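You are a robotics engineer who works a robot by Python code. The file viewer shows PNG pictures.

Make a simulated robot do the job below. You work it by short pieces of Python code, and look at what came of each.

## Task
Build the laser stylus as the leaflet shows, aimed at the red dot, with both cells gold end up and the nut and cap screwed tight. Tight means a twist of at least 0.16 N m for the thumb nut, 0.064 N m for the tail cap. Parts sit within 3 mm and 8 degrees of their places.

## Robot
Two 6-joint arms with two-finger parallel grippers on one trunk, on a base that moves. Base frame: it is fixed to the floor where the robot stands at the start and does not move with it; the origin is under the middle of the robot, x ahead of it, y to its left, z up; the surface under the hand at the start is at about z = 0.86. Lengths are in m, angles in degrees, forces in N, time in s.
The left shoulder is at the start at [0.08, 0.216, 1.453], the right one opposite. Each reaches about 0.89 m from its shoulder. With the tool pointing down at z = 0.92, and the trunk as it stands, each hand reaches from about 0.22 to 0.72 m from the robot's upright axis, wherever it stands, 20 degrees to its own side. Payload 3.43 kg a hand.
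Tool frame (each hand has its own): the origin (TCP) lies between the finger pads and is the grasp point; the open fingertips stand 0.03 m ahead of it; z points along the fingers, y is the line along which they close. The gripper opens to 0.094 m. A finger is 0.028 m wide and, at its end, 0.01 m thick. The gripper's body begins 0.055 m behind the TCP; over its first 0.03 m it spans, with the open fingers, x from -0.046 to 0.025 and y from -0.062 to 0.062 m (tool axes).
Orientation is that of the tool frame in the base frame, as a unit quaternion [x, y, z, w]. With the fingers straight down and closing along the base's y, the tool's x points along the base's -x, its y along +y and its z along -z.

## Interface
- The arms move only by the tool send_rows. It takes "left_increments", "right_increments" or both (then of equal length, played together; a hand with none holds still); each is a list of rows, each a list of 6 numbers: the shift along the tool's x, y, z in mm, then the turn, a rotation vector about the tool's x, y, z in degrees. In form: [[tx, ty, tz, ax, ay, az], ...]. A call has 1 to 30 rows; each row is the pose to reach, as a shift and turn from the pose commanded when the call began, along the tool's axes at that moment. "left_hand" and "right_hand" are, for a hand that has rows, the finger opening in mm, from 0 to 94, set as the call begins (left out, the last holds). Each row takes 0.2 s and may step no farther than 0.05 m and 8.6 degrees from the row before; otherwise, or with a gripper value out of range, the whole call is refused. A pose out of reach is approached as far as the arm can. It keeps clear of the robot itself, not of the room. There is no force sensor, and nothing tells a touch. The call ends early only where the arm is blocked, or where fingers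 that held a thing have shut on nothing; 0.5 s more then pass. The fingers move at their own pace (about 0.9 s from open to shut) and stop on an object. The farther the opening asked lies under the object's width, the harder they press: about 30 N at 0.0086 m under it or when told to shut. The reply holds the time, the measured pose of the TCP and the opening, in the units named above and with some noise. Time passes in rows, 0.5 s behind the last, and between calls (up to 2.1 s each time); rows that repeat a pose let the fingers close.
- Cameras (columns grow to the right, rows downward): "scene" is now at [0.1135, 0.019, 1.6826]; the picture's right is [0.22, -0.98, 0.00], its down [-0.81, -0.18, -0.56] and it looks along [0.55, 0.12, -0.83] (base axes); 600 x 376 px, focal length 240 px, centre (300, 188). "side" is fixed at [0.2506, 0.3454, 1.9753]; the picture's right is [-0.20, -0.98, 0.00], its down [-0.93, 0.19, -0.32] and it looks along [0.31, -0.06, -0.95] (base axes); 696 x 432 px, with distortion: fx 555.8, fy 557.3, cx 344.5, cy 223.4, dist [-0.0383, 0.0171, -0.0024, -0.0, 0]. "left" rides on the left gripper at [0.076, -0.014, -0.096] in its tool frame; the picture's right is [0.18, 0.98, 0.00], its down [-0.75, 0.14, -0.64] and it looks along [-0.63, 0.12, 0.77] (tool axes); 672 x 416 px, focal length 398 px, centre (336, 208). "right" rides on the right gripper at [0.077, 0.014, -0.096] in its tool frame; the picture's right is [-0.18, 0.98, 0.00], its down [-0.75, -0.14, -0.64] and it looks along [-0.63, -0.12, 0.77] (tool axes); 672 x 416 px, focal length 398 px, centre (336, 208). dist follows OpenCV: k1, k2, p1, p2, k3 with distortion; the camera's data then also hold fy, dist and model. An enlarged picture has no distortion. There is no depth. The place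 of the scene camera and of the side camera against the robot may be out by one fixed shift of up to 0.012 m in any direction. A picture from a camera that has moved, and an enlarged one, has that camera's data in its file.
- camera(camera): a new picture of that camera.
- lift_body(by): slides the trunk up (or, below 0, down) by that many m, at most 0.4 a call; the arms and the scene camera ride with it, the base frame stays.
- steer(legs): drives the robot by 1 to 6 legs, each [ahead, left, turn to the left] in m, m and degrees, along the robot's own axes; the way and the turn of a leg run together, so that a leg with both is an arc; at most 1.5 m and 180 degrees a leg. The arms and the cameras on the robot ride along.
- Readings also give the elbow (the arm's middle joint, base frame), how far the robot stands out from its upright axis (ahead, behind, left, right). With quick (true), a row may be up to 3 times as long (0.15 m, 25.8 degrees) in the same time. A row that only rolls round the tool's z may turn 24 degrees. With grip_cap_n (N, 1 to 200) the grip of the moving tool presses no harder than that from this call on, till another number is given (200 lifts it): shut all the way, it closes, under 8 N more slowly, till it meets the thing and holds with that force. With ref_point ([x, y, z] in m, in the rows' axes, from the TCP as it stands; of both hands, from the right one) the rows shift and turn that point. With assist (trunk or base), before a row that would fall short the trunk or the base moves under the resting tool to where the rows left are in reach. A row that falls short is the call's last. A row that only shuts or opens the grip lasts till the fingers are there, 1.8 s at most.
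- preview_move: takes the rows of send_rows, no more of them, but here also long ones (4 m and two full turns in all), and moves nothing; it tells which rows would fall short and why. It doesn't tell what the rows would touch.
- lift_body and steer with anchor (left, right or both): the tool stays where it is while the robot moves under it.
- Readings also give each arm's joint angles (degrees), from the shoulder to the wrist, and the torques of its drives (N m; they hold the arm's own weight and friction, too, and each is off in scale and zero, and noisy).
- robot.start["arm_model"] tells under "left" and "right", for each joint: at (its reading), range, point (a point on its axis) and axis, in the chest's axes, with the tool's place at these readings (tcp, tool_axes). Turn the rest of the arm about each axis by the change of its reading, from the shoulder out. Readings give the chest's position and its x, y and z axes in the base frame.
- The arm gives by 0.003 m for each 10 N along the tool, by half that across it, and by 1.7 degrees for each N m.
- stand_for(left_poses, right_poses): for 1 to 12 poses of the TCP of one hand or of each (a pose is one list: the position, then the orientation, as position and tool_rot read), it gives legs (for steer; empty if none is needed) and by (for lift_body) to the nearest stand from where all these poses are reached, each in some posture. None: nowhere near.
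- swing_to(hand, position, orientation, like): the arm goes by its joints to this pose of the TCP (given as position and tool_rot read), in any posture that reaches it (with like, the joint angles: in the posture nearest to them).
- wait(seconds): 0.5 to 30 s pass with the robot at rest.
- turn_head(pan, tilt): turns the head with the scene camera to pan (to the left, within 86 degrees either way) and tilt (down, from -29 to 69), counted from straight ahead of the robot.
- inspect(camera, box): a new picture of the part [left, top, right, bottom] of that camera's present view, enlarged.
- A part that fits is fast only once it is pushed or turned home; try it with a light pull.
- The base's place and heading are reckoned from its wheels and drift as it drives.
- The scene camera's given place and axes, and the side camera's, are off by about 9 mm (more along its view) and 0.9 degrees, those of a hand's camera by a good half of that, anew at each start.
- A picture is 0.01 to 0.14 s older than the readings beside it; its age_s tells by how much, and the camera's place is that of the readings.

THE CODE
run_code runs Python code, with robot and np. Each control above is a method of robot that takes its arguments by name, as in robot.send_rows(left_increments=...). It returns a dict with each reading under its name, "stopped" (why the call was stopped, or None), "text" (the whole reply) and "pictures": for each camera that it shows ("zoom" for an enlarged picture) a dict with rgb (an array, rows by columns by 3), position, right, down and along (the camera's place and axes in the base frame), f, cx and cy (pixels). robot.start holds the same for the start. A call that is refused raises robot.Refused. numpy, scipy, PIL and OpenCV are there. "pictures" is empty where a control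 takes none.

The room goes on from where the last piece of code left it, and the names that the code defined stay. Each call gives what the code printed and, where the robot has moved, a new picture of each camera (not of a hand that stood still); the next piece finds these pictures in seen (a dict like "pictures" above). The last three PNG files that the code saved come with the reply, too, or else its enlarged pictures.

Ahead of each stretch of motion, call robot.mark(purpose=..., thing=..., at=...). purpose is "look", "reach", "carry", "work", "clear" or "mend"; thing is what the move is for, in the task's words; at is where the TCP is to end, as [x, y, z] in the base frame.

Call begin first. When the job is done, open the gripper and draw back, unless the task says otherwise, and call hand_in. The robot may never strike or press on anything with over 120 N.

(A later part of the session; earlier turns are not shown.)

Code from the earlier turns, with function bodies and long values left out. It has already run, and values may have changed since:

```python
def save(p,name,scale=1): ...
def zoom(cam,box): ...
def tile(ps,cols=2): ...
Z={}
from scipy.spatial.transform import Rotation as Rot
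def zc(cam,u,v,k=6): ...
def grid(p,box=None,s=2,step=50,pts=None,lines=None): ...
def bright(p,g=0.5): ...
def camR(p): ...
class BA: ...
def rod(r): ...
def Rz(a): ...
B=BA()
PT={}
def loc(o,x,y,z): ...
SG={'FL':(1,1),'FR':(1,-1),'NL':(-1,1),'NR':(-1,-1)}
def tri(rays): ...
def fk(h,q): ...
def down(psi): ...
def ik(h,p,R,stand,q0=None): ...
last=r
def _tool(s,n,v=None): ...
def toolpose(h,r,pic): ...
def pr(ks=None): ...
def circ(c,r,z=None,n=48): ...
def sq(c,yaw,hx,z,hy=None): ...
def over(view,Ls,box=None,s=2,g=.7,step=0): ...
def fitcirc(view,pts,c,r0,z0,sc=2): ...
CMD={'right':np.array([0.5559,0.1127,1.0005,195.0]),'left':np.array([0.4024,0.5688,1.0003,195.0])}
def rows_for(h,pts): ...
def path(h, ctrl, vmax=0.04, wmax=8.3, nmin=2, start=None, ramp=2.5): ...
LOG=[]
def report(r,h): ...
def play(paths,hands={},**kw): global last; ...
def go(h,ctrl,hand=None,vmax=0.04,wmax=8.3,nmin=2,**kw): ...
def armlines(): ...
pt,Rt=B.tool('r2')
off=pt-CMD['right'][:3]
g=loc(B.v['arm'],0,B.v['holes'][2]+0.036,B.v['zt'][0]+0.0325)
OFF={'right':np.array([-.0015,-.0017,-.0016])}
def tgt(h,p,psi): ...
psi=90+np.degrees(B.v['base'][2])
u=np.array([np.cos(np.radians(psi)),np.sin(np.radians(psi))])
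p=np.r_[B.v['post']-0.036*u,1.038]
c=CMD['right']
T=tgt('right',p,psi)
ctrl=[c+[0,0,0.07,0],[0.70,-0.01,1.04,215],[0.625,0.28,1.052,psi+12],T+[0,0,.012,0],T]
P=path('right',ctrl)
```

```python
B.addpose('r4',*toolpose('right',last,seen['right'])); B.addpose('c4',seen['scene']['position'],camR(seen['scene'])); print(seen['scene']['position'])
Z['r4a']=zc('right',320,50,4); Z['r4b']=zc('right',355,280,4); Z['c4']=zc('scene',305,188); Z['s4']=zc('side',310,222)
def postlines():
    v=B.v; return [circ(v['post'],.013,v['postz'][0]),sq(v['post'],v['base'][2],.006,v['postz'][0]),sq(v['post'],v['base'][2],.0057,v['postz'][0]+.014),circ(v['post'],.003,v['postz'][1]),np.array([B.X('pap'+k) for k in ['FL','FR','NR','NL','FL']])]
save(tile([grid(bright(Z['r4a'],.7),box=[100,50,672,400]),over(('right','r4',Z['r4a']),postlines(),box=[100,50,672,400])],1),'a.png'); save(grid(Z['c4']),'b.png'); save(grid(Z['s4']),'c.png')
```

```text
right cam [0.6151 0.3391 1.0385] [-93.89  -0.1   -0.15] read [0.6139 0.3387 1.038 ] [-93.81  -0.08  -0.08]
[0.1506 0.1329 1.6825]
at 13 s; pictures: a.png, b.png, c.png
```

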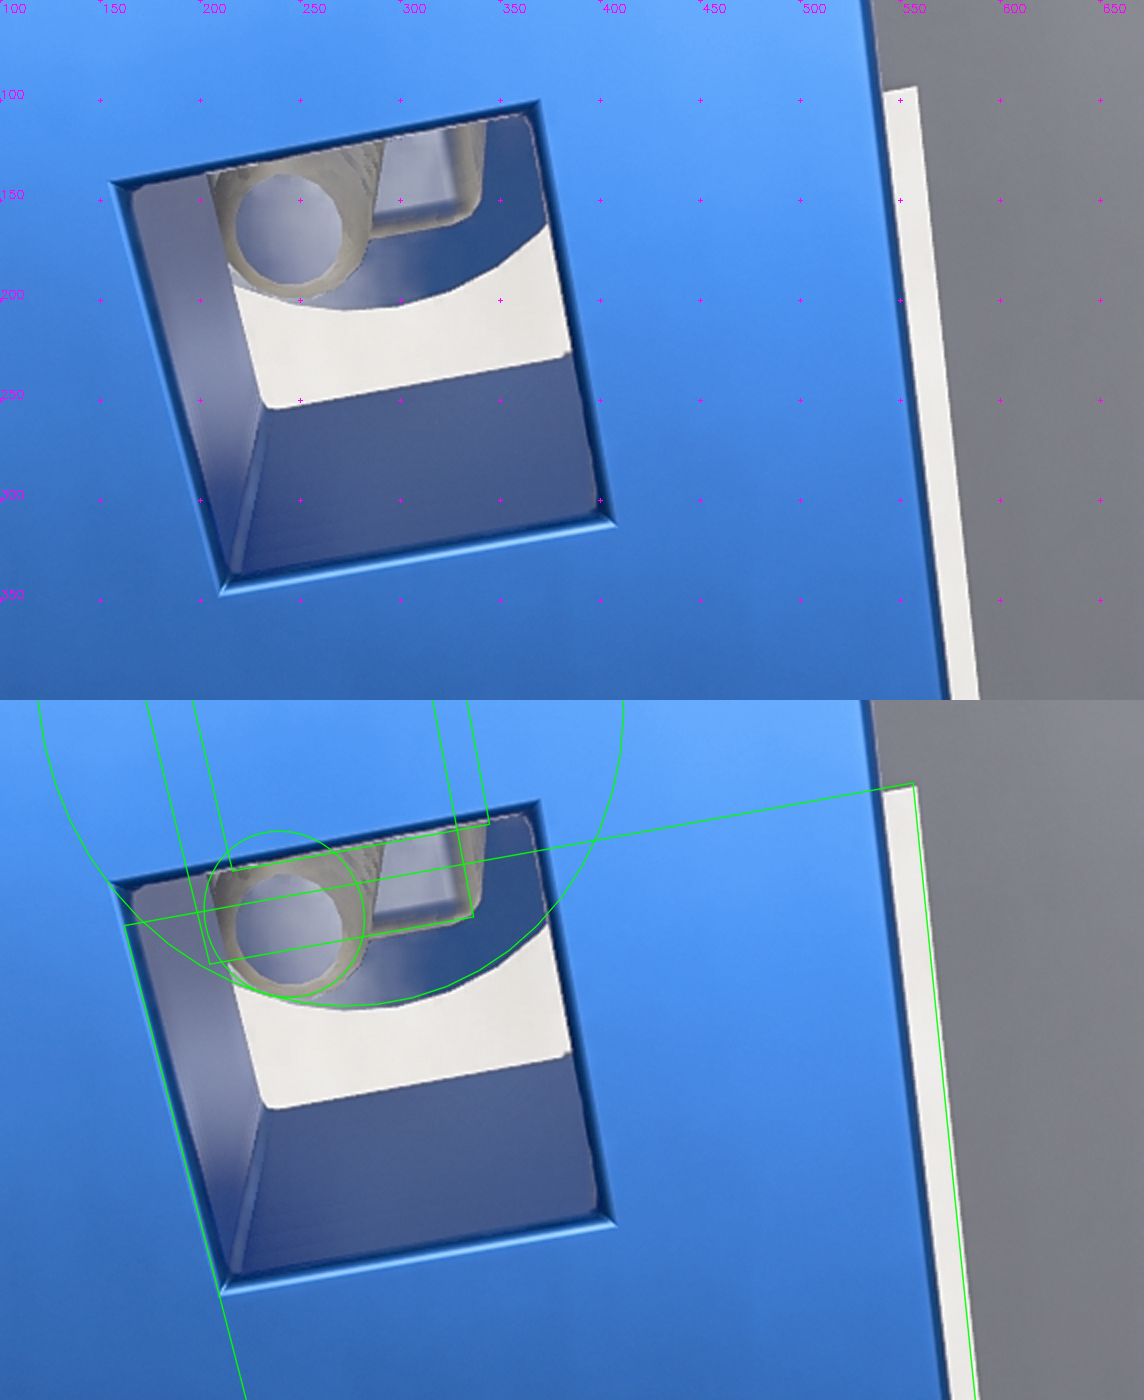

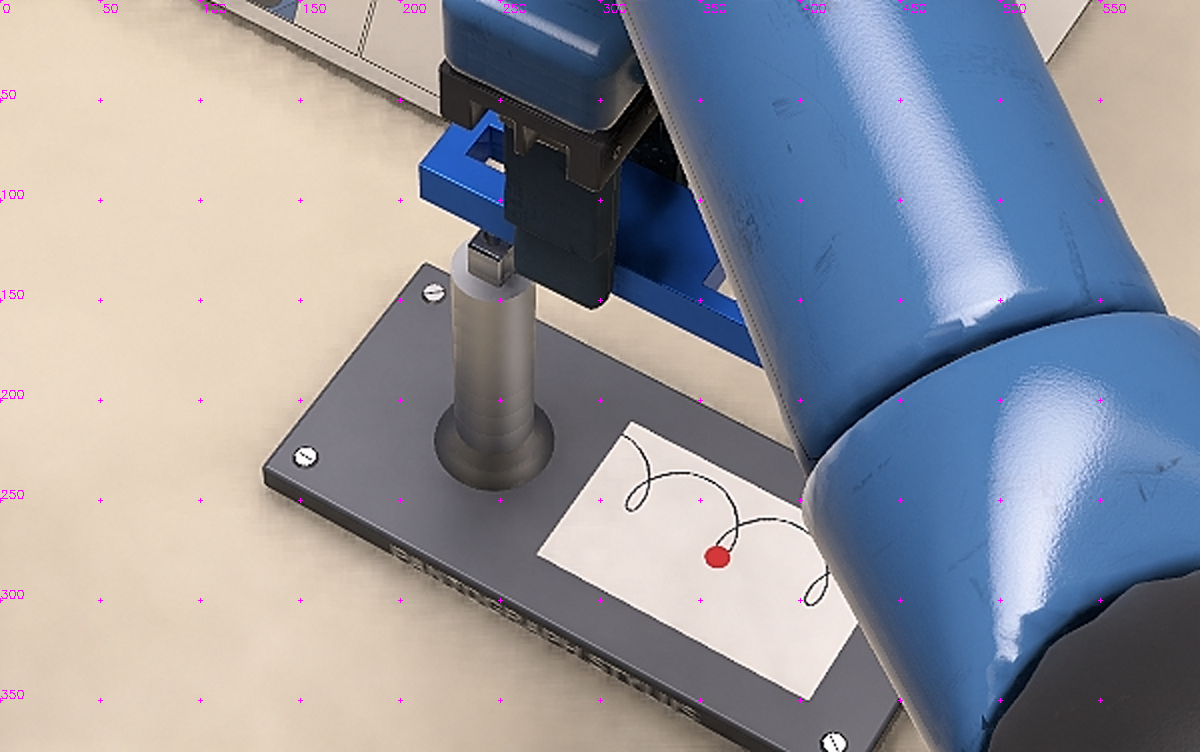

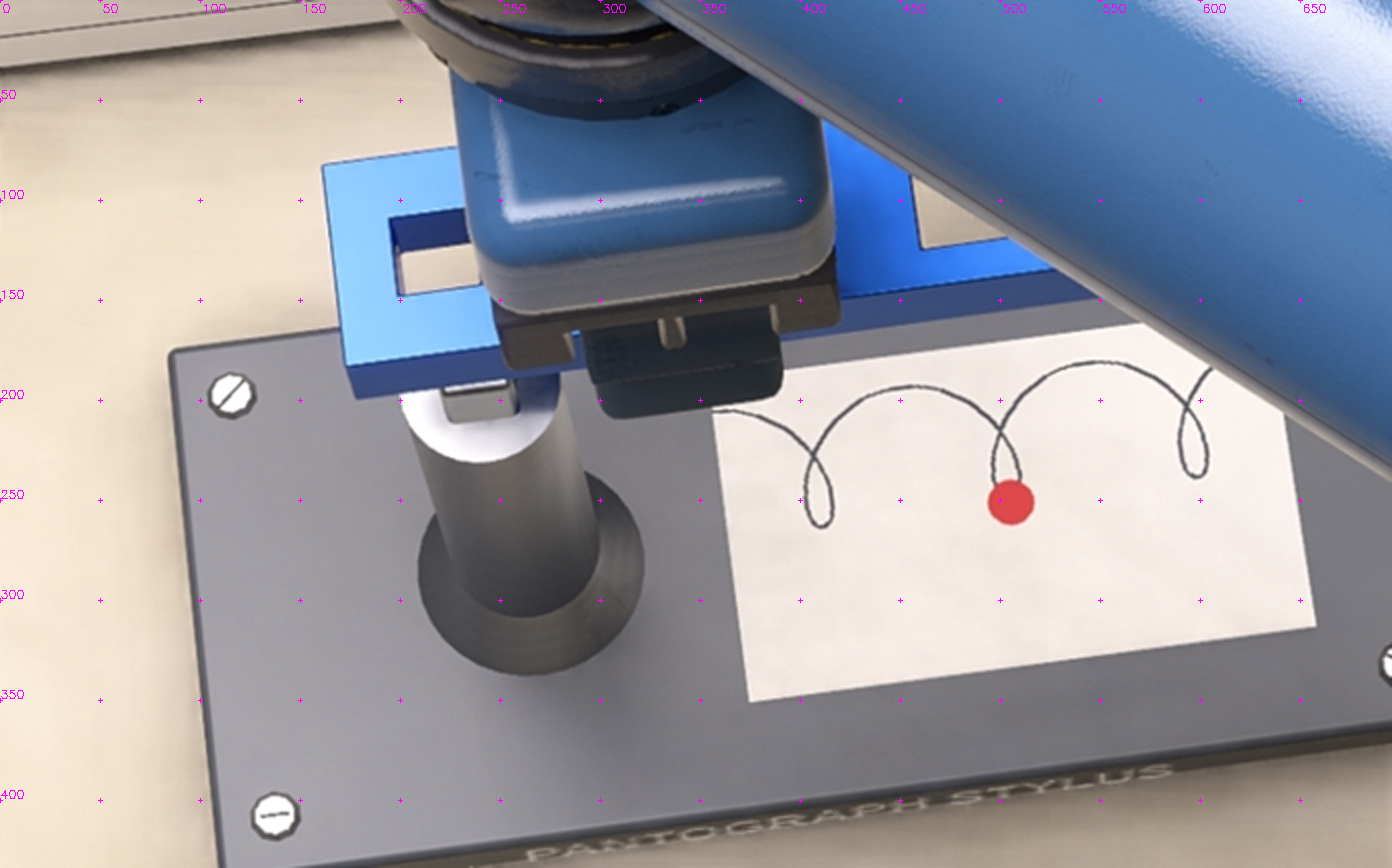

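```python
RH=np.array([[0,-1,0],[-1,0,0],[0,0,-1.]])
B.par('held',[-0.0073,0,0.0325,0,0,0],np.array([.003,.003,.003,.02,.02,.02]))
def heldpt(v,l): return v['held'][:3]+rod(v['held'][3:])@RH@np.array(l)
HL={}
for k,(a,b) in SG.items():
    HL['at'+k]=lambda v,a=a,b=b:[a*v['armd'][0],b*v['armd'][1],v['armd'][2]]
    HL['ab'+k]=lambda v,a=a,b=b:[a*v['armd'][0],b*v['armd'][1],0]
    HL['bh'+k]=lambda v,a=a,b=b:[a*v['holes'][1],v['holes'][0]+b*v['holes'][1],v['armd'][2]]
    HL['sh'+k]=lambda v,a=a,b=b:[a*v['holes'][3],v['holes'][2]+b*v['holes'][3],v['armd'][2]]
HL['hole']=lambda v:[0,v['holes'][2],0]
def W(pose,v,x): p,R=B.tool(pose,v); return p+R@x
def defheld(pose):
    for k,f in HL.items():
        PT['h'+k]=lambda v,f=f:heldpt(v,f(v)); PT[pose+k]=lambda v,f=f:W(pose,v,heldpt(v,f(v)))
defheld('r4'); defheld('r3')
B.add(('right','tool',Z['r4a']),dict(hshFR=(154,140.5),hshNR=(370.5,99.5),hshNL=(408.5,313),hshFL=(209.5,348.5)),1,1.5)
B.add(('right','tool',Z['r3b']),dict(hbhFR=(211,163),hbhNR=(437,134),hbhNL=(459,281),hbhFL=(250,305),hatFL=(205,352)),1,1.5)
B.add(('right','r4',Z['r4a']),dict(stud=(244.5,164.5),papFL=(558.5,93)),1,1)
B.add(('side',None,Z['s4']),dict(r4atNR=(322,165),r4atFR=(346,366),r4abFR=(355,399),r4shNR=(388,217),r4shFR=(398,297),r4bhFR=(919,251),scrNL=(275,815),papNL=(749,702),scrFL=(232,394),dot=(1011,502)),2,.7)
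B.add(('scene','c4',Z['c4']),dict(r4atFR=(419,165),r4abFR=(420,198),r4shFR=(464,153),r4bhFR=(702,284),scrFL=(433,292),scrNL=(305,456),dot=(717,557),papFL=(631,421),papNL=(537,554),papNR=(808,701)),2,.7)
B.cons.append(lambda v:(B.X('r3hole',v)[2]-v['zt'][0])/0.0002)
B.solve(); pr(['Cright','zt','held','post','postz','base','Pr4','Pr3','holes'])
pt,Rt=B.tool('r4'); print('hole-stud mm',(B.X('r4hole')-B.X('stud'))*1000,'tool off',(pt-CMD['right'][:3])*1000)
print('rot vs base',np.degrees(Rot.from_matrix(Rt@rod(B.v['held'][3:])@RH@Rz(B.v['base'][2]+np.pi).T).as_rotvec()))
def fkw(h,r):
    p,R=fk(h,r[h+'_joint angles']); A=np.array(r['chest axes']).T; return np.array(r['chest position'])+A@p
for h,c,r in LOG: print(c,r['right_position'],fkw(h,r),ik(h,c[:3],down(c[3]),(0.0459,0.0866,15.04,1.4526),r['right_joint angles'])[0],r['right_joint angles'],r['chest axes'])
```

```text
cost 41.87036020431079 n 466 150
Cright [-0.0002 -0.0022  0.0143  0.0022  0.0094 -0.0031] [0.0002 0.0003 0.0003 0.0014 0.0011 0.0011]
zt [0.8592] [0.0005]
held [-0.0076 -0.      0.034   0.0008  0.0089  0.0008] [0.0002 0.0001 0.0004 0.0061 0.0027 0.0014]
post [0.6118 0.3728] [0.0003 0.0003]
postz [0.9689 0.9982] [0.0006 0.0006]
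base [ 0.6081  0.3232 -0.0749] [0.0003 0.0003 0.0012]
Pr4 [-0.0001  0.0001 -0.0003  0.0001  0.0001  0.0001] [0.0003 0.0003 0.0003 0.0011 0.0011 0.0011]
Pr3 [ 0.      0.      0.0003 -0.0001  0.      0.    ] [0.0004 0.0004 0.0003 0.0012 0.0012 0.0012]
holes [ 0.0414  0.0107 -0.0433  0.0067] [0.0001 0.     0.0001 0.    ]
hole-stud mm [4.849  1.7426 6.1328] tool off [ 3.7699  0.2503 -1.6364]
rot vs base [0.4293 0.136  0.4009]
[  0.7285  -0.1074   0.93   251.9773] [0.7276, -0.109, 0.928] [ 0.7278 -0.1084  0.9267] [ 15.7  33.7   0.   56.2  -0.  -90.  -72.6] [15.6, 33.6, 0.0, 56.1, 0.0, -89.7, -72.6] [[0.9658, 0.2592, 0.0], [-0.2592, 0.9658, -0.0001], [0.0, 0.0001, 1.0]]
[  0.7293  -0.1056   0.8936 252.0033] [0.7275, -0.1077, 0.8919] [ 0.7279 -0.1065  0.8915] [ 15.5  35.7   0.   46.2  -0.  -81.9 -72.5] [15.4, 35.2, 0.0, 46.9, 0.0, -82.1, -72.5] [[0.9658, 0.2592, -0.0001], [-0.2592, 0.9658, -0.0001], [0.0001, 0.0001, 1.0]]
[  0.7293  -0.1056   0.8936 252.0033] [0.7277, -0.1078, 0.8921] [ 0.7279 -0.1074  0.892 ] [ 15.5  35.7   0.   46.2  -0.  -81.9 -72.5] [15.5, 35.3, 0.0, 46.8, 0.0, -82.2, -72.5] [[0.9658, 0.2592, 0.0], [-0.2592, 0.9658, 0.0], [0.0, 0.0001, 1.0]]
[ 0.6106  0.3387  1.0396 85.72  ] [0.6139, 0.3387, 1.038] [0.6152 0.3396 1.0394] [-30.5  48.7   0.   48.6   0.  -97.3 139.8] [-30.4, 49.8, 0.0, 46.4, 0.0, -96.2, 139.4] [[0.9658, 0.2593, -0.0005], [-0.2593, 0.9658, -0.0003], [0.0004, 0.0005, 1.0]]
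at 13 s; pictures: none, as the robot has not moved
```

```python
d=B.X('stud')-B.X('r4hole'); dpsi=-0.4
dx=d[:2]-np.radians(dpsi)*0.036*np.array([-u[1],u[0]])
c=CMD['right']
go('right',[c+np.r_[dx,-0.001,dpsi],c+np.r_[dx,-0.006,dpsi],c+np.r_[dx,-0.018,dpsi]],vmax=0.006)
def snap(h,n):
    p=robot.camera(camera=h)['pictures'][h]; B.addpose(n,*toolpose(h,last,p)); return p
snap('right','r5'); defheld('r5')
Z['r5a']=zc('right',320,50,4); Z['s5']=zc('side',310,222)
save(tile([grid(bright(Z['r5a'],.7),box=[100,50,672,400]),over(('right','r5',Z['r5a']),postlines(),box=[100,50,672,400])],1),'a.png'); save(grid(Z['s5'],box=[100,50,550,300],s=3),'c.png')
```

```text
right t 14.1 cmd [ 0.6055  0.337   1.0216 85.32  ] err mm [ 1.8  0.9 -1.4] rot [-0.16  0.17  0.31] w 0.0333 
   q [-30.7, 48.1, 0.0, 46.3, 0.0, -94.5, 140.1] tq [0.42, 22.09, -1.0, 9.59, 0.04, -0.07, 0.13] chest [0.047, 0.0851, 1.4526] stop None
right cam [0.6085 0.3371 1.0216] [-94.41   0.01  -0.19] read [0.6073 0.3379 1.0202] [-94.37  -0.17  -0.16]
at 14 s; pictures: scene, right, side, a.png, c.png
```

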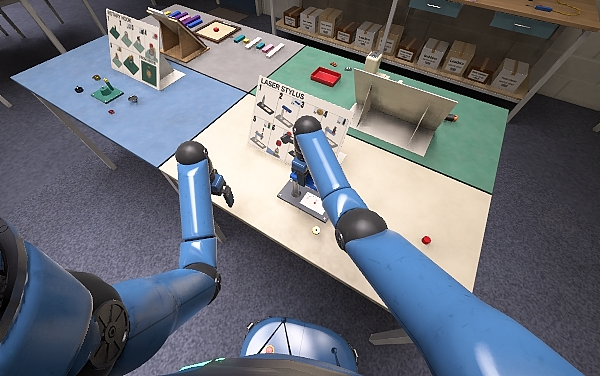

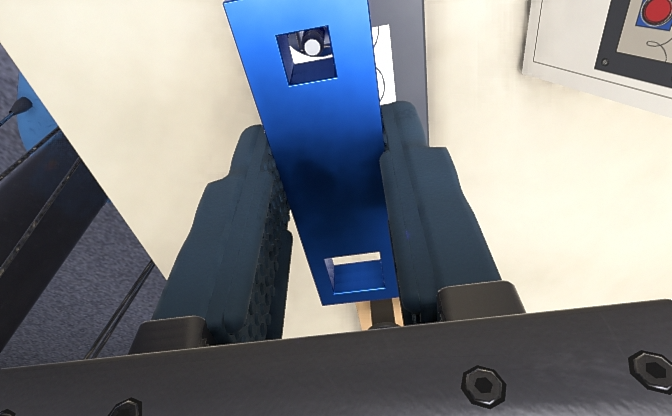

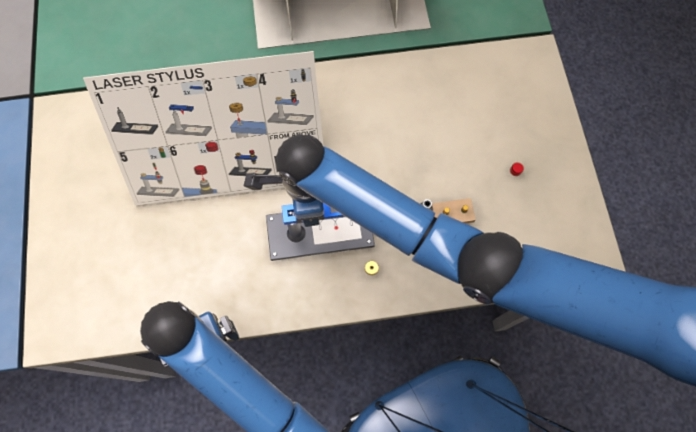

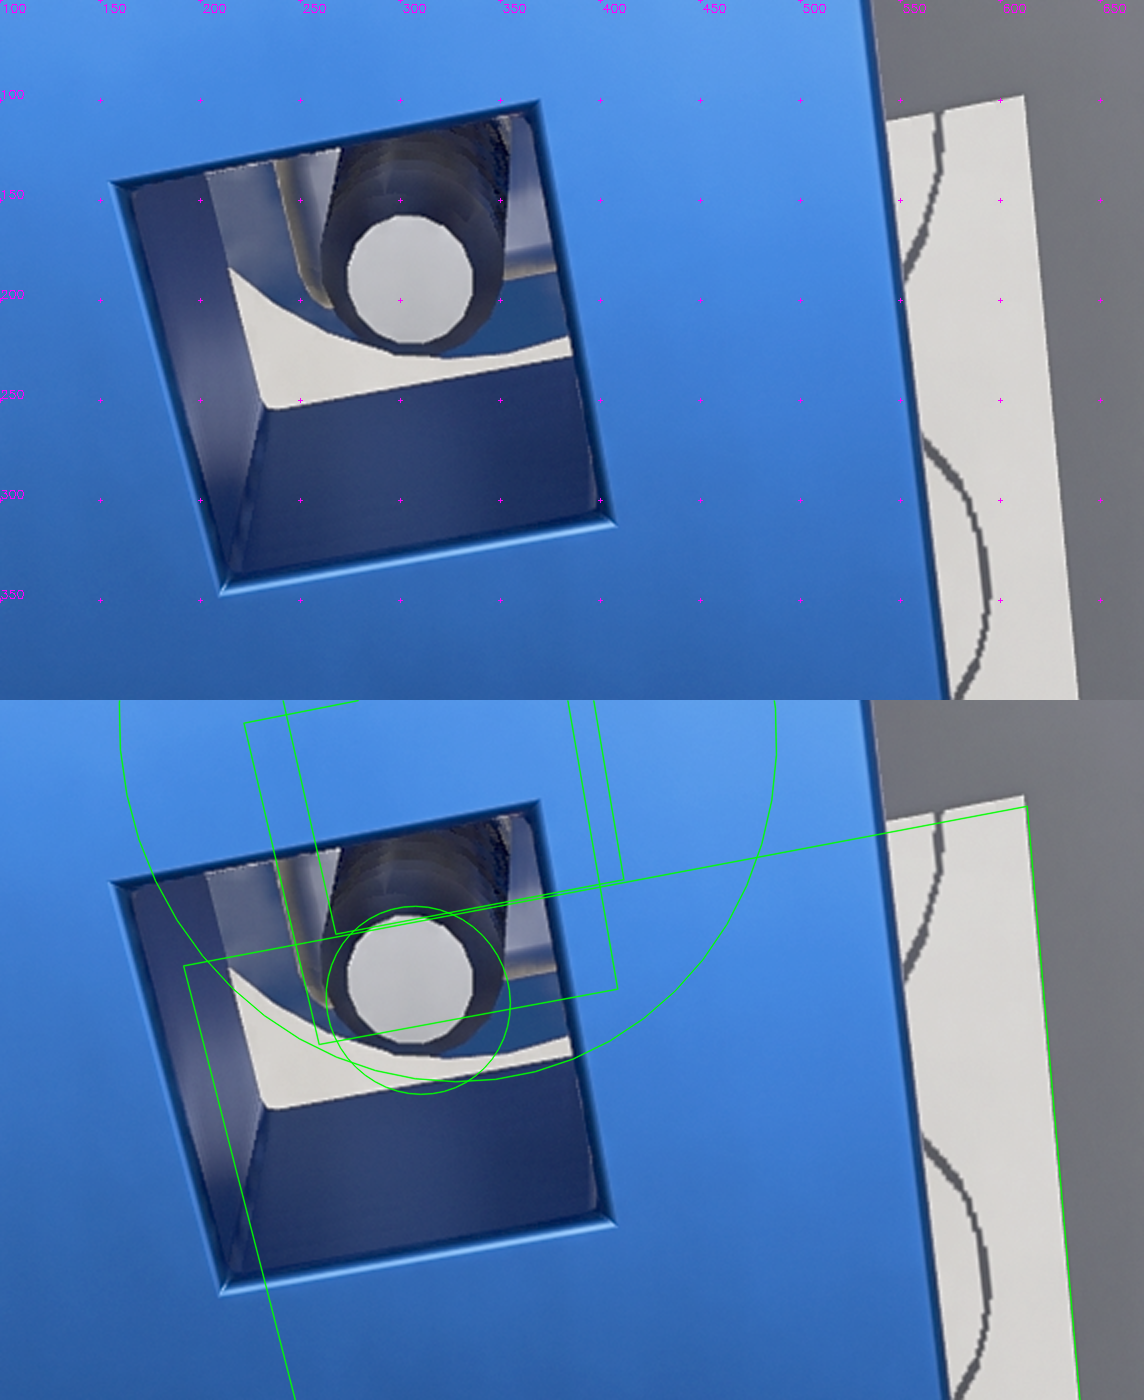

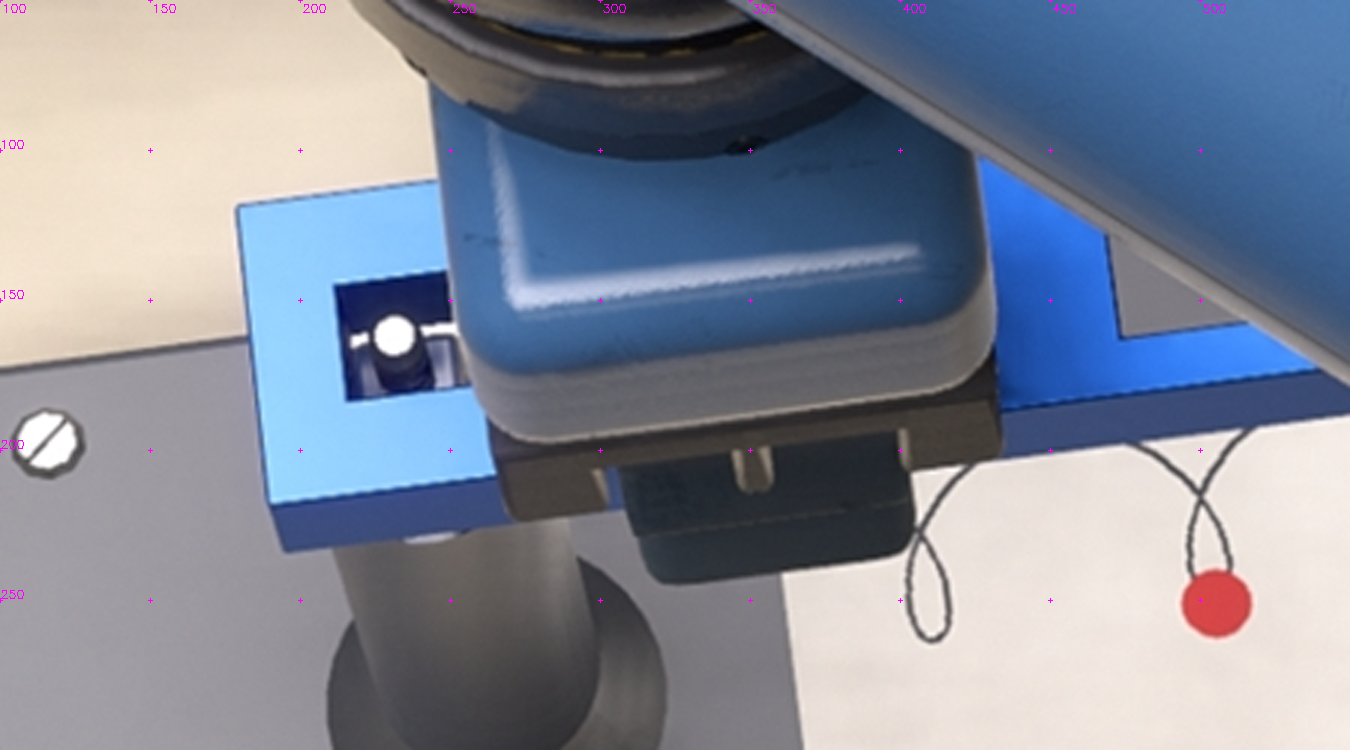

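```python
def crop(d,o,s): return {k:(o[0]+p[0]/s,o[1]+p[1]/s) for k,p in d.items()}
B.add(('right','r5',Z['r5a']),crop(dict(stud=(410,279),papFL=(1024,95)),(100,50),2),1,1)
B.add(('side',None,Z['s5']),crop(dict(r5atNR=(236,206),r5atFR=(271,505),r5abFR=(284,553),r5shNR=(333,284),r5shFR=(346,403),r5bhFR=(1120,340),stud=(394,335)),(100,50),3),1,.6)
B.solve(); pr(['held','post','postz','Pr5'])
def state(n):
    pt,Rt=B.tool(n); print('hole-stud mm',(B.X(n+'hole')-B.X('stud'))*1000,'tool off',(pt-CMD['right'][:3])*1000)
    print('rot vs base',np.degrees(Rot.from_matrix(Rt@rod(B.v['held'][3:])@RH@Rz(B.v['base'][2]+np.pi).T).as_rotvec()))
state('r5')
```

```text
cost 47.131207605094986 n 490 156
held [-0.0078 -0.0001  0.0342  0.0007  0.0076  0.0004] [0.0002 0.0001 0.0004 0.0057 0.0025 0.0013]
post [0.6118 0.3731] [0.0003 0.0003]
postz [0.9689 0.9985] [0.0006 0.0005]
Pr5 [-0.     -0.0006 -0.0004 -0.0001 -0.0004  0.0004] [0.0002 0.0003 0.0003 0.001  0.001  0.0011]
hole-stud mm [ -1.4261  -0.8086 -11.8202] tool off [ 2.3531 -0.0712 -1.0485]
rot vs base [ 0.3642  0.1628 -0.1058]
at 14 s; pictures: none, as the robot has not moved
```

```python
c=CMD['right']
go('right',[c+[0.0014,0.0008,-0.0015,0.1]])
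snap('right','r6'); defheld('r6')
Z['r6a']=zc('right',320,50,4); Z['s6']=zc('side',310,222)
save(grid(bright(Z['r6a'],.7),box=[100,50,672,400]),'a.png'); save(grid(Z['s6'],box=[100,50,550,300],s=3),'c.png')
```

```text
right t 14.8 cmd [ 0.6069  0.3378  1.0201 85.42  ] err mm [ 3.  -1.2 -0.5] rot [-0.16  0.17  0.21] w 0.0333 
   q [-30.7, 48.6, 0.0, 45.2, 0.0, -93.9, 140.1] tq [0.37, 22.46, -1.17, 9.17, 0.06, -0.12, 0.13] chest [0.0471, 0.0852, 1.4526] stop None
right cam [0.6094 0.3373 1.0201] [-94.39   0.    -0.14] read [0.6099 0.3366 1.0196] [-94.37  -0.17  -0.16]
at 15 s; pictures: scene, side, a.png, c.png
```

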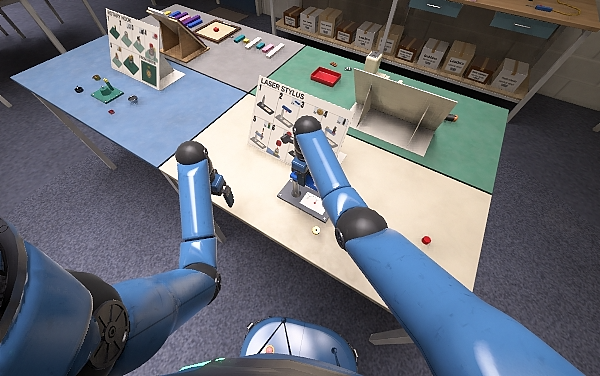

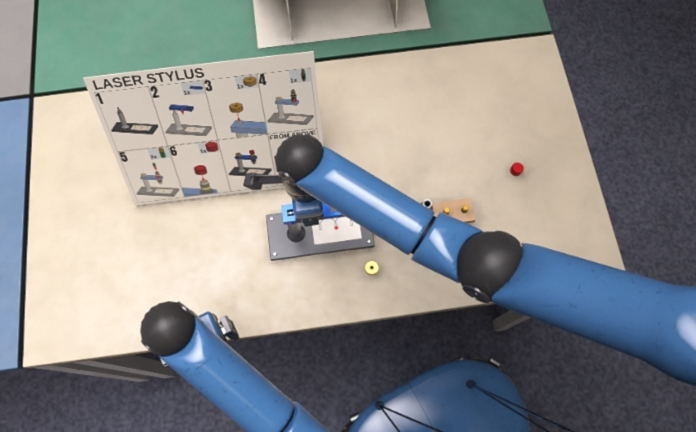

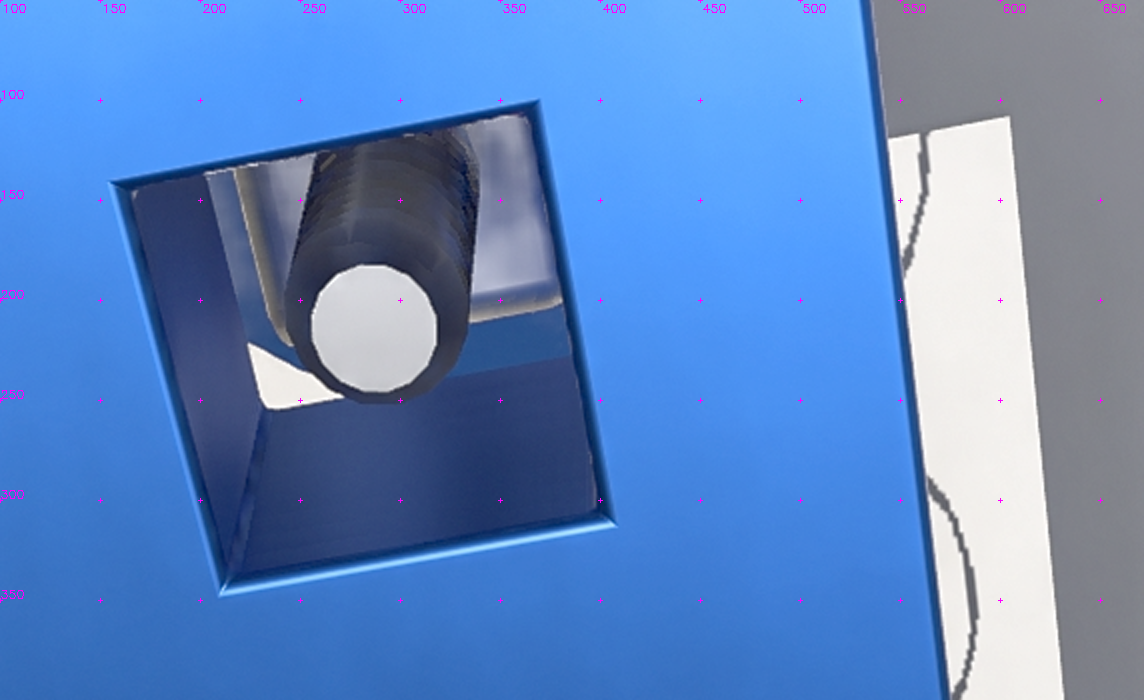

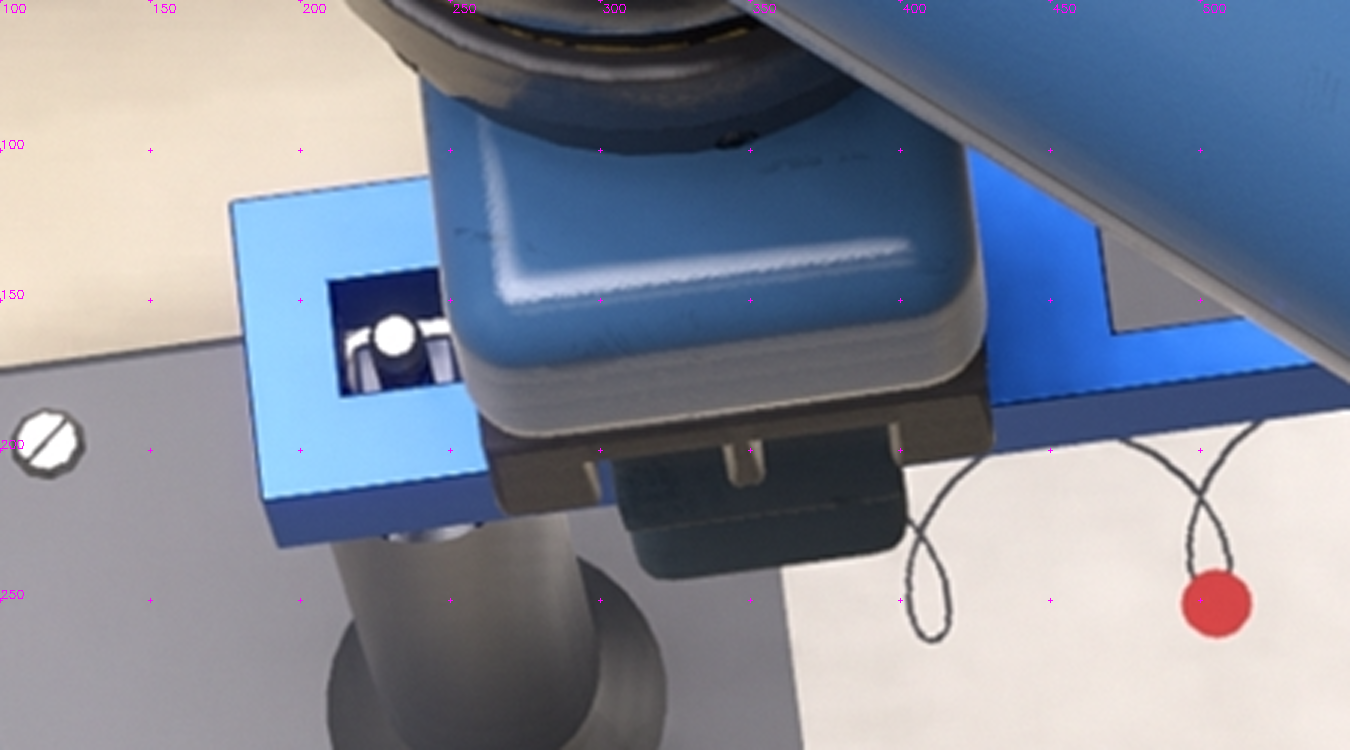

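```python
B.add(('right','r6',Z['r6a']),crop(dict(stud=(374,328),papFL=(1009,115)),(100,50),2),1,1)
B.add(('side',None,Z['s6']),crop(dict(r6atNR=(229,202),r6atFR=(264,501),r6abFR=(277,549),r6shNR=(326,280),r6shFR=(339,398),r6bhFR=(1112,335),stud=(394,335)),(100,50),3),1,.6)
B.solve(); state('r6')
d=B.X('stud')-B.X('r6hole'); dz=B.v['postz'][0]-B.X('r6hole')[2]; print(d,dz)
if np.abs(d[:2]).max()<0.0005:
    c=CMD['right']
    go('right',[c+np.r_[d[:2],-0.001,0],c+np.r_[d[:2],dz-0.0005,0]],vmax=0.003)
    snap('right','r7'); defheld('r7')
    Z['r7a']=zc('right',320,50,4); Z['s7']=zc('side',310,222); Z['c7']=zc('scene',305,188)
    save(grid(bright(Z['r7a'],.7),box=[100,50,672,416]),'a.png'); save(grid(Z['s7'],box=[100,50,550,300],s=3),'c.png'); save(grid(Z['c7']),'b.png')
```

```text
cost 53.40529383135126 n 514 162
hole-stud mm [ -0.1504  -0.2085 -13.6547] tool off [ 2.3787 -0.3739 -0.9438]
rot vs base [ 0.3096  0.1752 -0.074 ]
[0.0002 0.0002 0.0137] -0.01609781260141696
right t 16.6 cmd [ 0.607   0.338   1.0035 85.42  ] err mm [ 1.   0.1 -0.5] rot [ 0.16 -0.01  0.04] w 0.0333 
   q [-30.7, 48.5, 0.0, 42.6, 0.0, -90.9, 140.3] tq [0.03, 20.62, -1.06, 8.0, 0.56, -0.4, -0.05] chest [0.0463, 0.0853, 1.4526] stop None
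right cam [0.61   0.3371 1.0031] [-94.66   0.14   0.04] read [0.608  0.3381 1.003 ] [-94.54   0.16  -0.01]
at 17 s; pictures: scene, right, side, a.png, c.png, b.png
```

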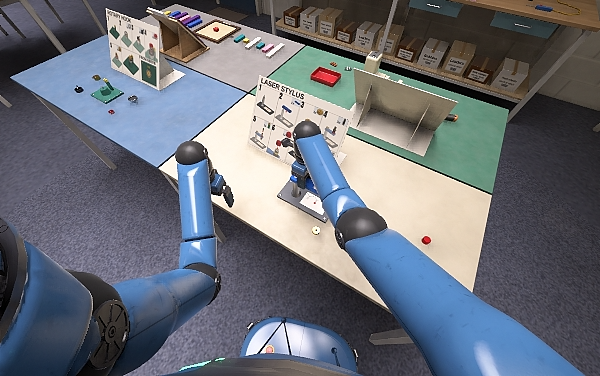

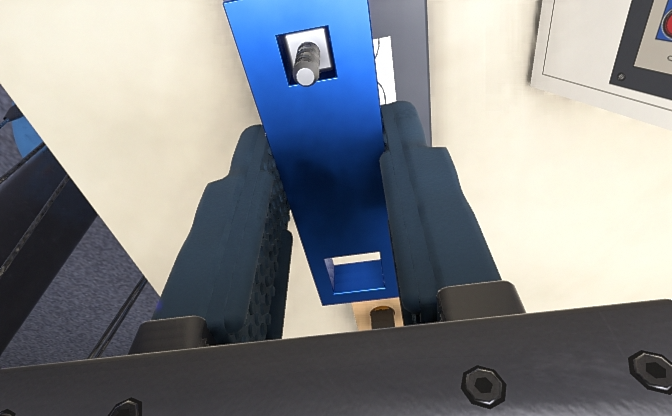

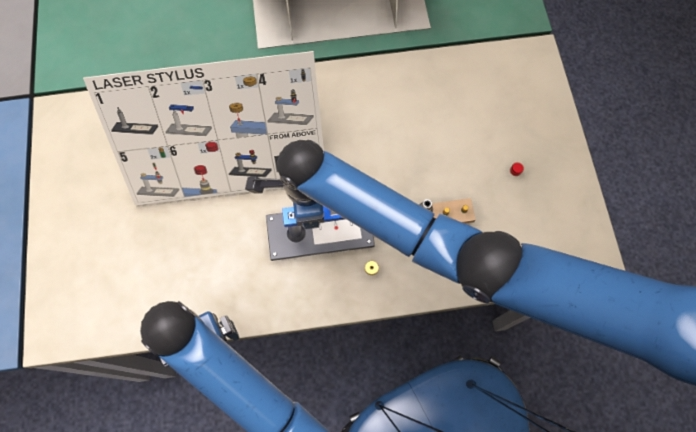

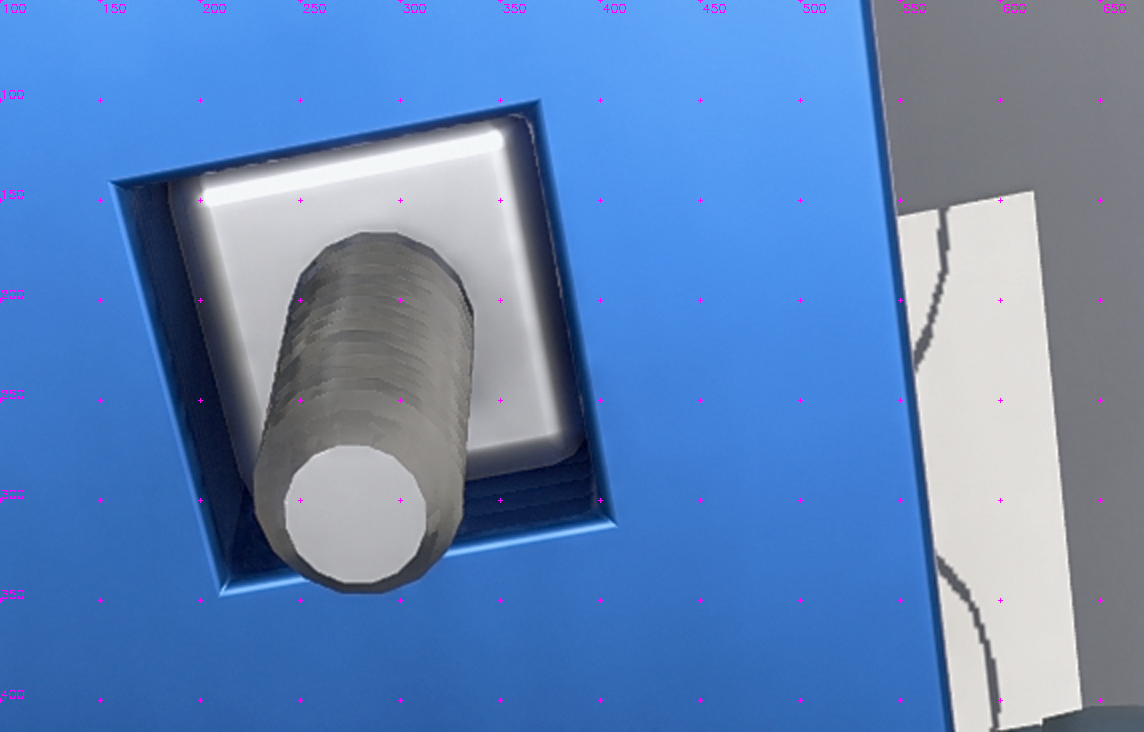

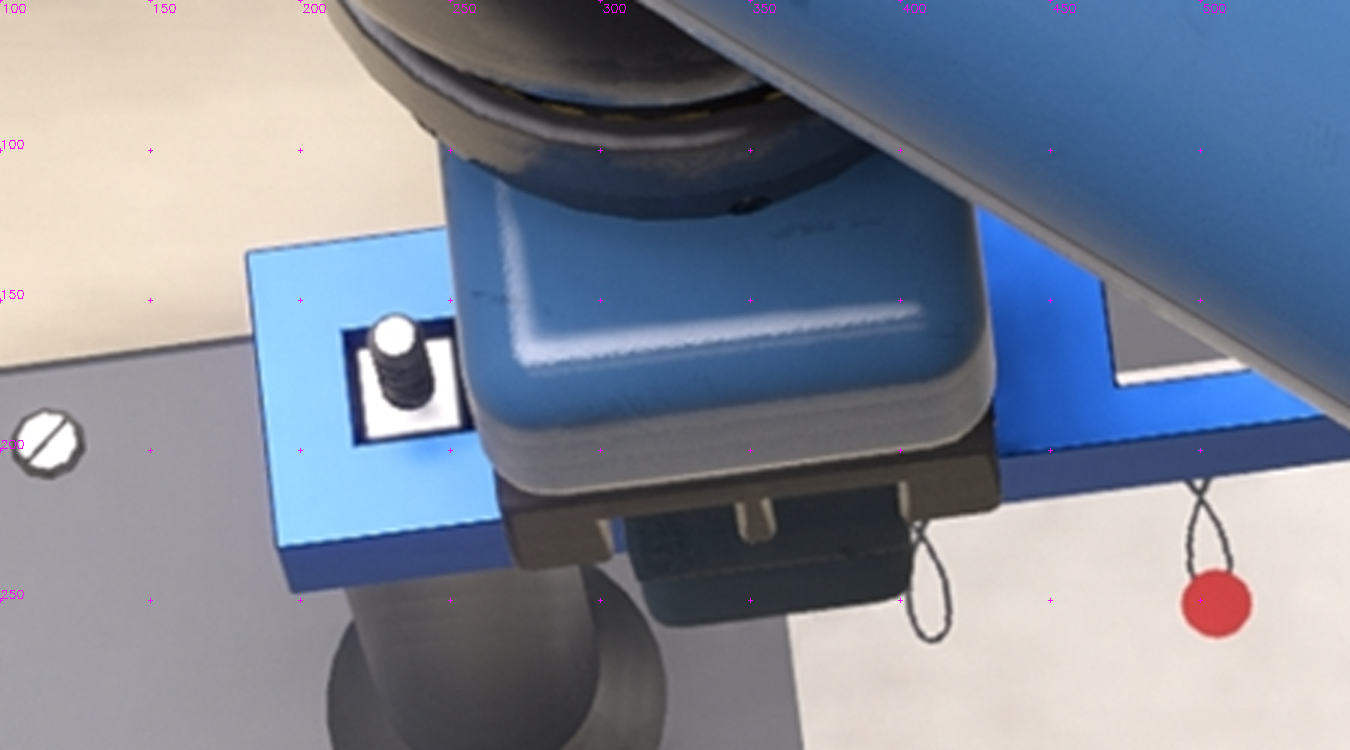

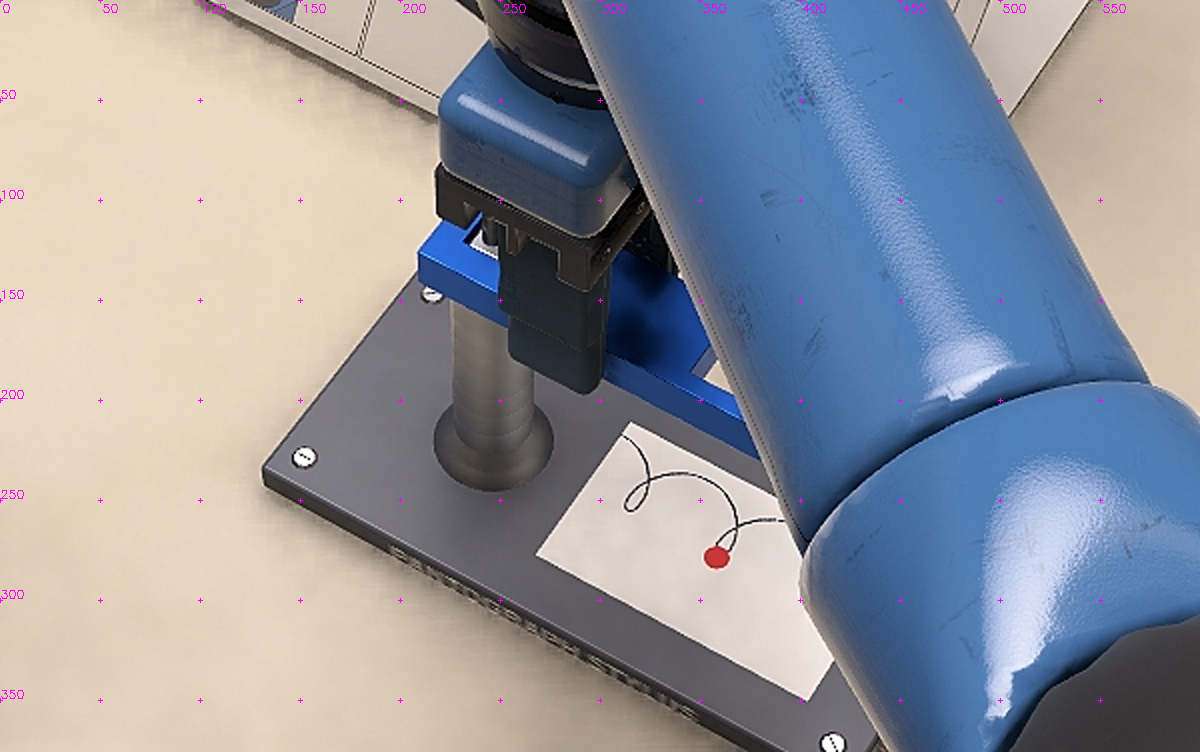

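```python
B.add(('right','r7',Z['r7a']),crop(dict(stud=(355.5,514),papFL=(1033,191)),(100,50),2),1,1)
B.add(('side',None,Z['s7']),crop(dict(r7atNR=(245,253),r7atFR=(278,548),r7abFR=(291,595),r7shNR=(340,330),r7shFR=(353,447),r7bhFR=(1114,387),stud=(396,335)),(100,50),3),1,.6)
B.solve(); state('r7'); print(B.X('r7hole'),B.v['postz'])
pr(['nut','Cleft','zt','post'])
N=B.v['nut']; vw=('left','l0',Z['l_nut'])
print(fitcirc(vw,[(171,180),(255,99),(459,262),(378,363),(215,290)],N,.014,.873,1), fitcirc(vw,[(274,218),(303,196),(359,250),(332,275)],N,.004,.873,1),fitcirc(vw,[(305,63),(400,87),(500,222)],N,.014,.86,1))
save(over(vw,[circ(N,.014),circ(N,.014,B.v['zt'][0]),circ(N,.0033,N[2]-.0007)]),'a.png')
C=B.v['cap']; vw=('right','r0',Z['r_arm'])
save(over(vw,[circ(C,.012),circ(C,.0135,C[2]-.0015),circ(C,.0135,B.v['zt'][0])]),'b.png')
```

```text
cost 56.07933283636921 n 538 168
hole-stud mm [ -0.3089  -0.0757 -29.1106] tool off [ 1.8848 -0.5247 -0.0276]
rot vs base [ 0.5127  0.0201 -0.2649]
[0.6117 0.373  0.9696] [0.969  0.9987]
nut [0.5056 0.2352 0.8739] [0.0003 0.0003 0.0007]
Cleft [-0.0041 -0.0017 -0.0009  0.0021  0.0025  0.0021] [0.0003 0.0003 0.0004 0.002  0.002  0.0012]
zt [0.859] [0.0005]
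post [0.612 0.373] [0.0002 0.0002]
(array([0.0139, 0.8739]), array([-0.232 , -0.1047,  0.1256,  0.0931,  0.1179])) (array([0.0041, 0.8739]), array([-0.1071, -0.0279,  0.0316,  0.1034])) (array([0.0137, 0.8626]), array([-0.0397, -0.0382,  0.0779]))
at 17 s; pictures: a.png, b.png
```

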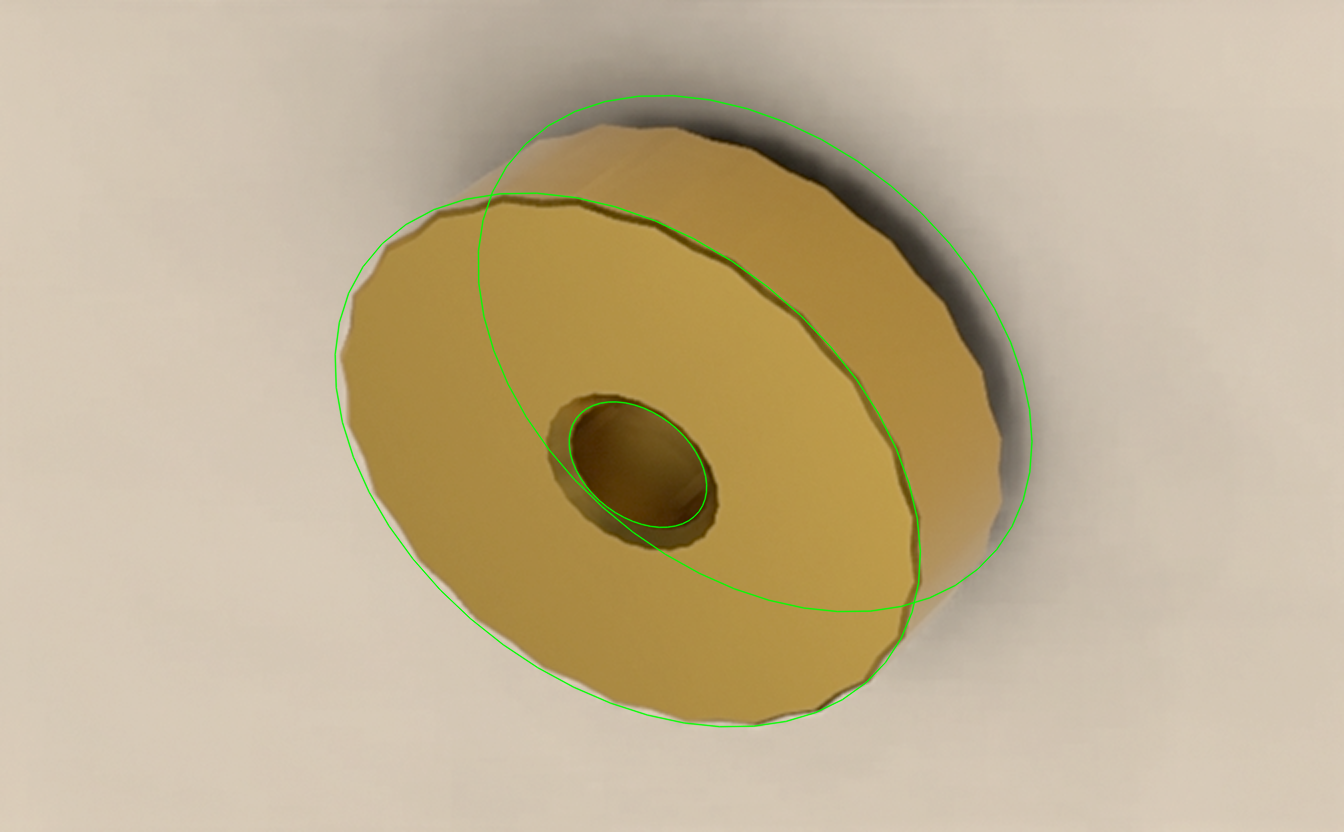

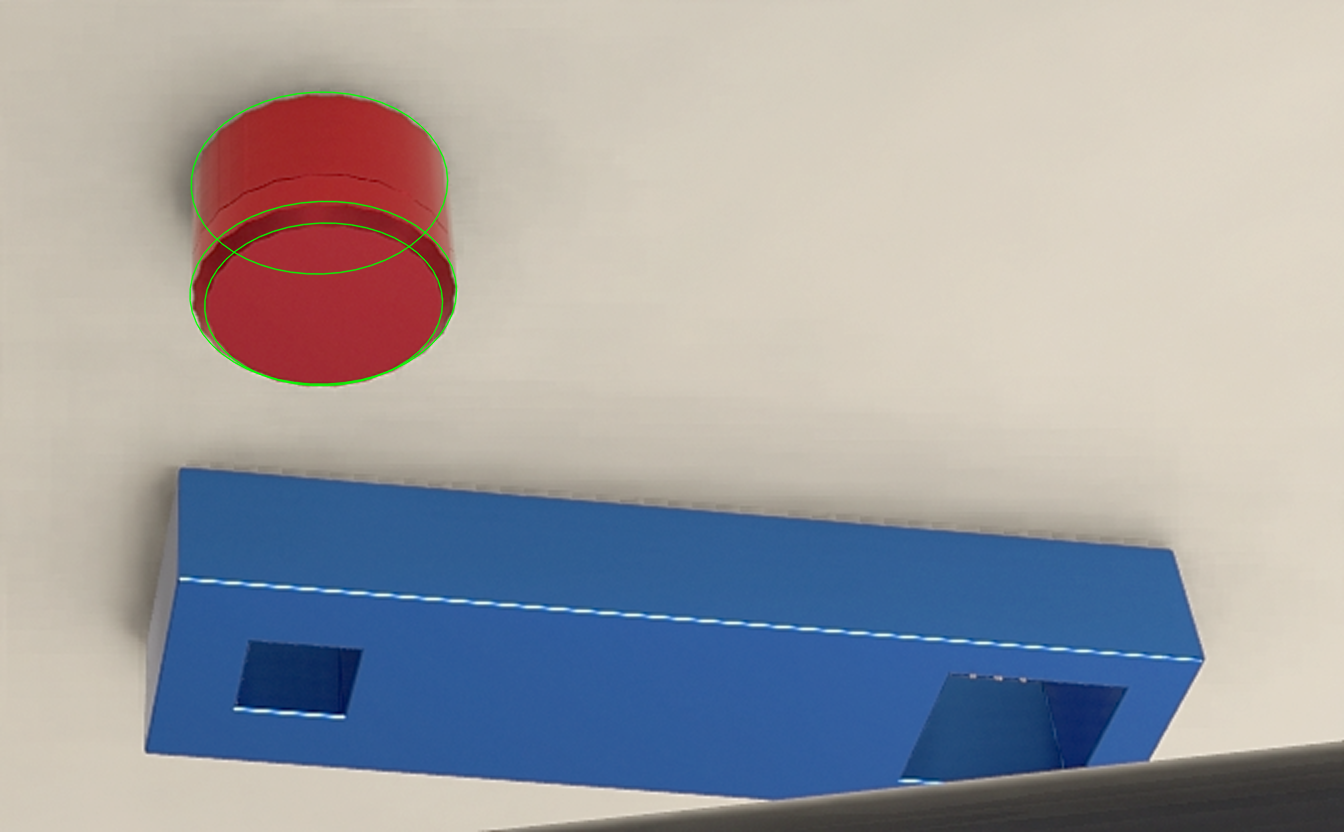

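```python
robot.mark(purpose='clear',thing='blue arm on the post',at=[0.63,0.03,1.0])
play({'right':[CMD['right']]},{'right':50})
c=CMD['right']
go('right',[c+[0,0,0.045,0],[0.615,0.25,1.05,105],[0.63,0.03,1.0,170]])
OFF['left']=np.array([0,-0.001,-0.001])
N=B.v['nut']
P=path('left',[tgt('left',[N[0]-0.008,N[1]+0.025,1.0],262),tgt('left',[N[0],N[1],0.925],270)])
print(robot.preview_move(left_increments=rows_for('left',P))['text'])
robot.mark(purpose='reach',thing='thumb nut',at=[float(N[0]),float(N[1]),0.892])
play({'left':P},{'left':50})
snap('left','l8')
```

```text
right t 17.6 cmd [ 0.607   0.338   1.0035 85.42  ] err mm [-0.8 -0.5 -0.2] rot [ 0.16 -0.01  0.04] w 0.0501 
   q [-30.8, 48.2, 0.0, 43.0, 0.0, -91.0, 140.4] tq [1.26, 22.1, -0.93, 8.02, 0.06, -0.03, 0.01] chest [0.0455, 0.0854, 1.4512] stop None
right t 20.6 cmd [  0.63   0.03   1.   170.  ] err mm [ 0.3 -0.7  0.6] rot [ 0.1  -0.12 -0.1 ] w 0.0501 
   q [-1.2, 20.3, 0.0, 91.1, -0.1, -111.2, 26.2] tq [0.67, 13.85, -0.96, 8.22, 0.12, -0.09, 0.1] chest [0.0455, 0.0853, 1.4512] stop None
every row is in reach
left t 24.0 cmd [  0.5056   0.2362   0.926  270.    ] err mm [ 0.2 -0.5 -1.9] rot [ 0.16 -0.16 -0.16] w 0.0504 
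   q [-25.2, 14.5, 0.0, 85.7, -0.1, -100.0, 99.9] tq [0.17, 17.41, 0.37, 7.97, -0.12, 0.1, 0.12] chest [0.0454, 0.0853, 1.4512] stop None
left cam [0.5064 0.2345 0.926 ] [89.71 -0.07 -0.13] read [0.5058 0.2357 0.9241] [89.84 -0.16 -0.16]
at 24 s; pictures: scene, right, left, side
```

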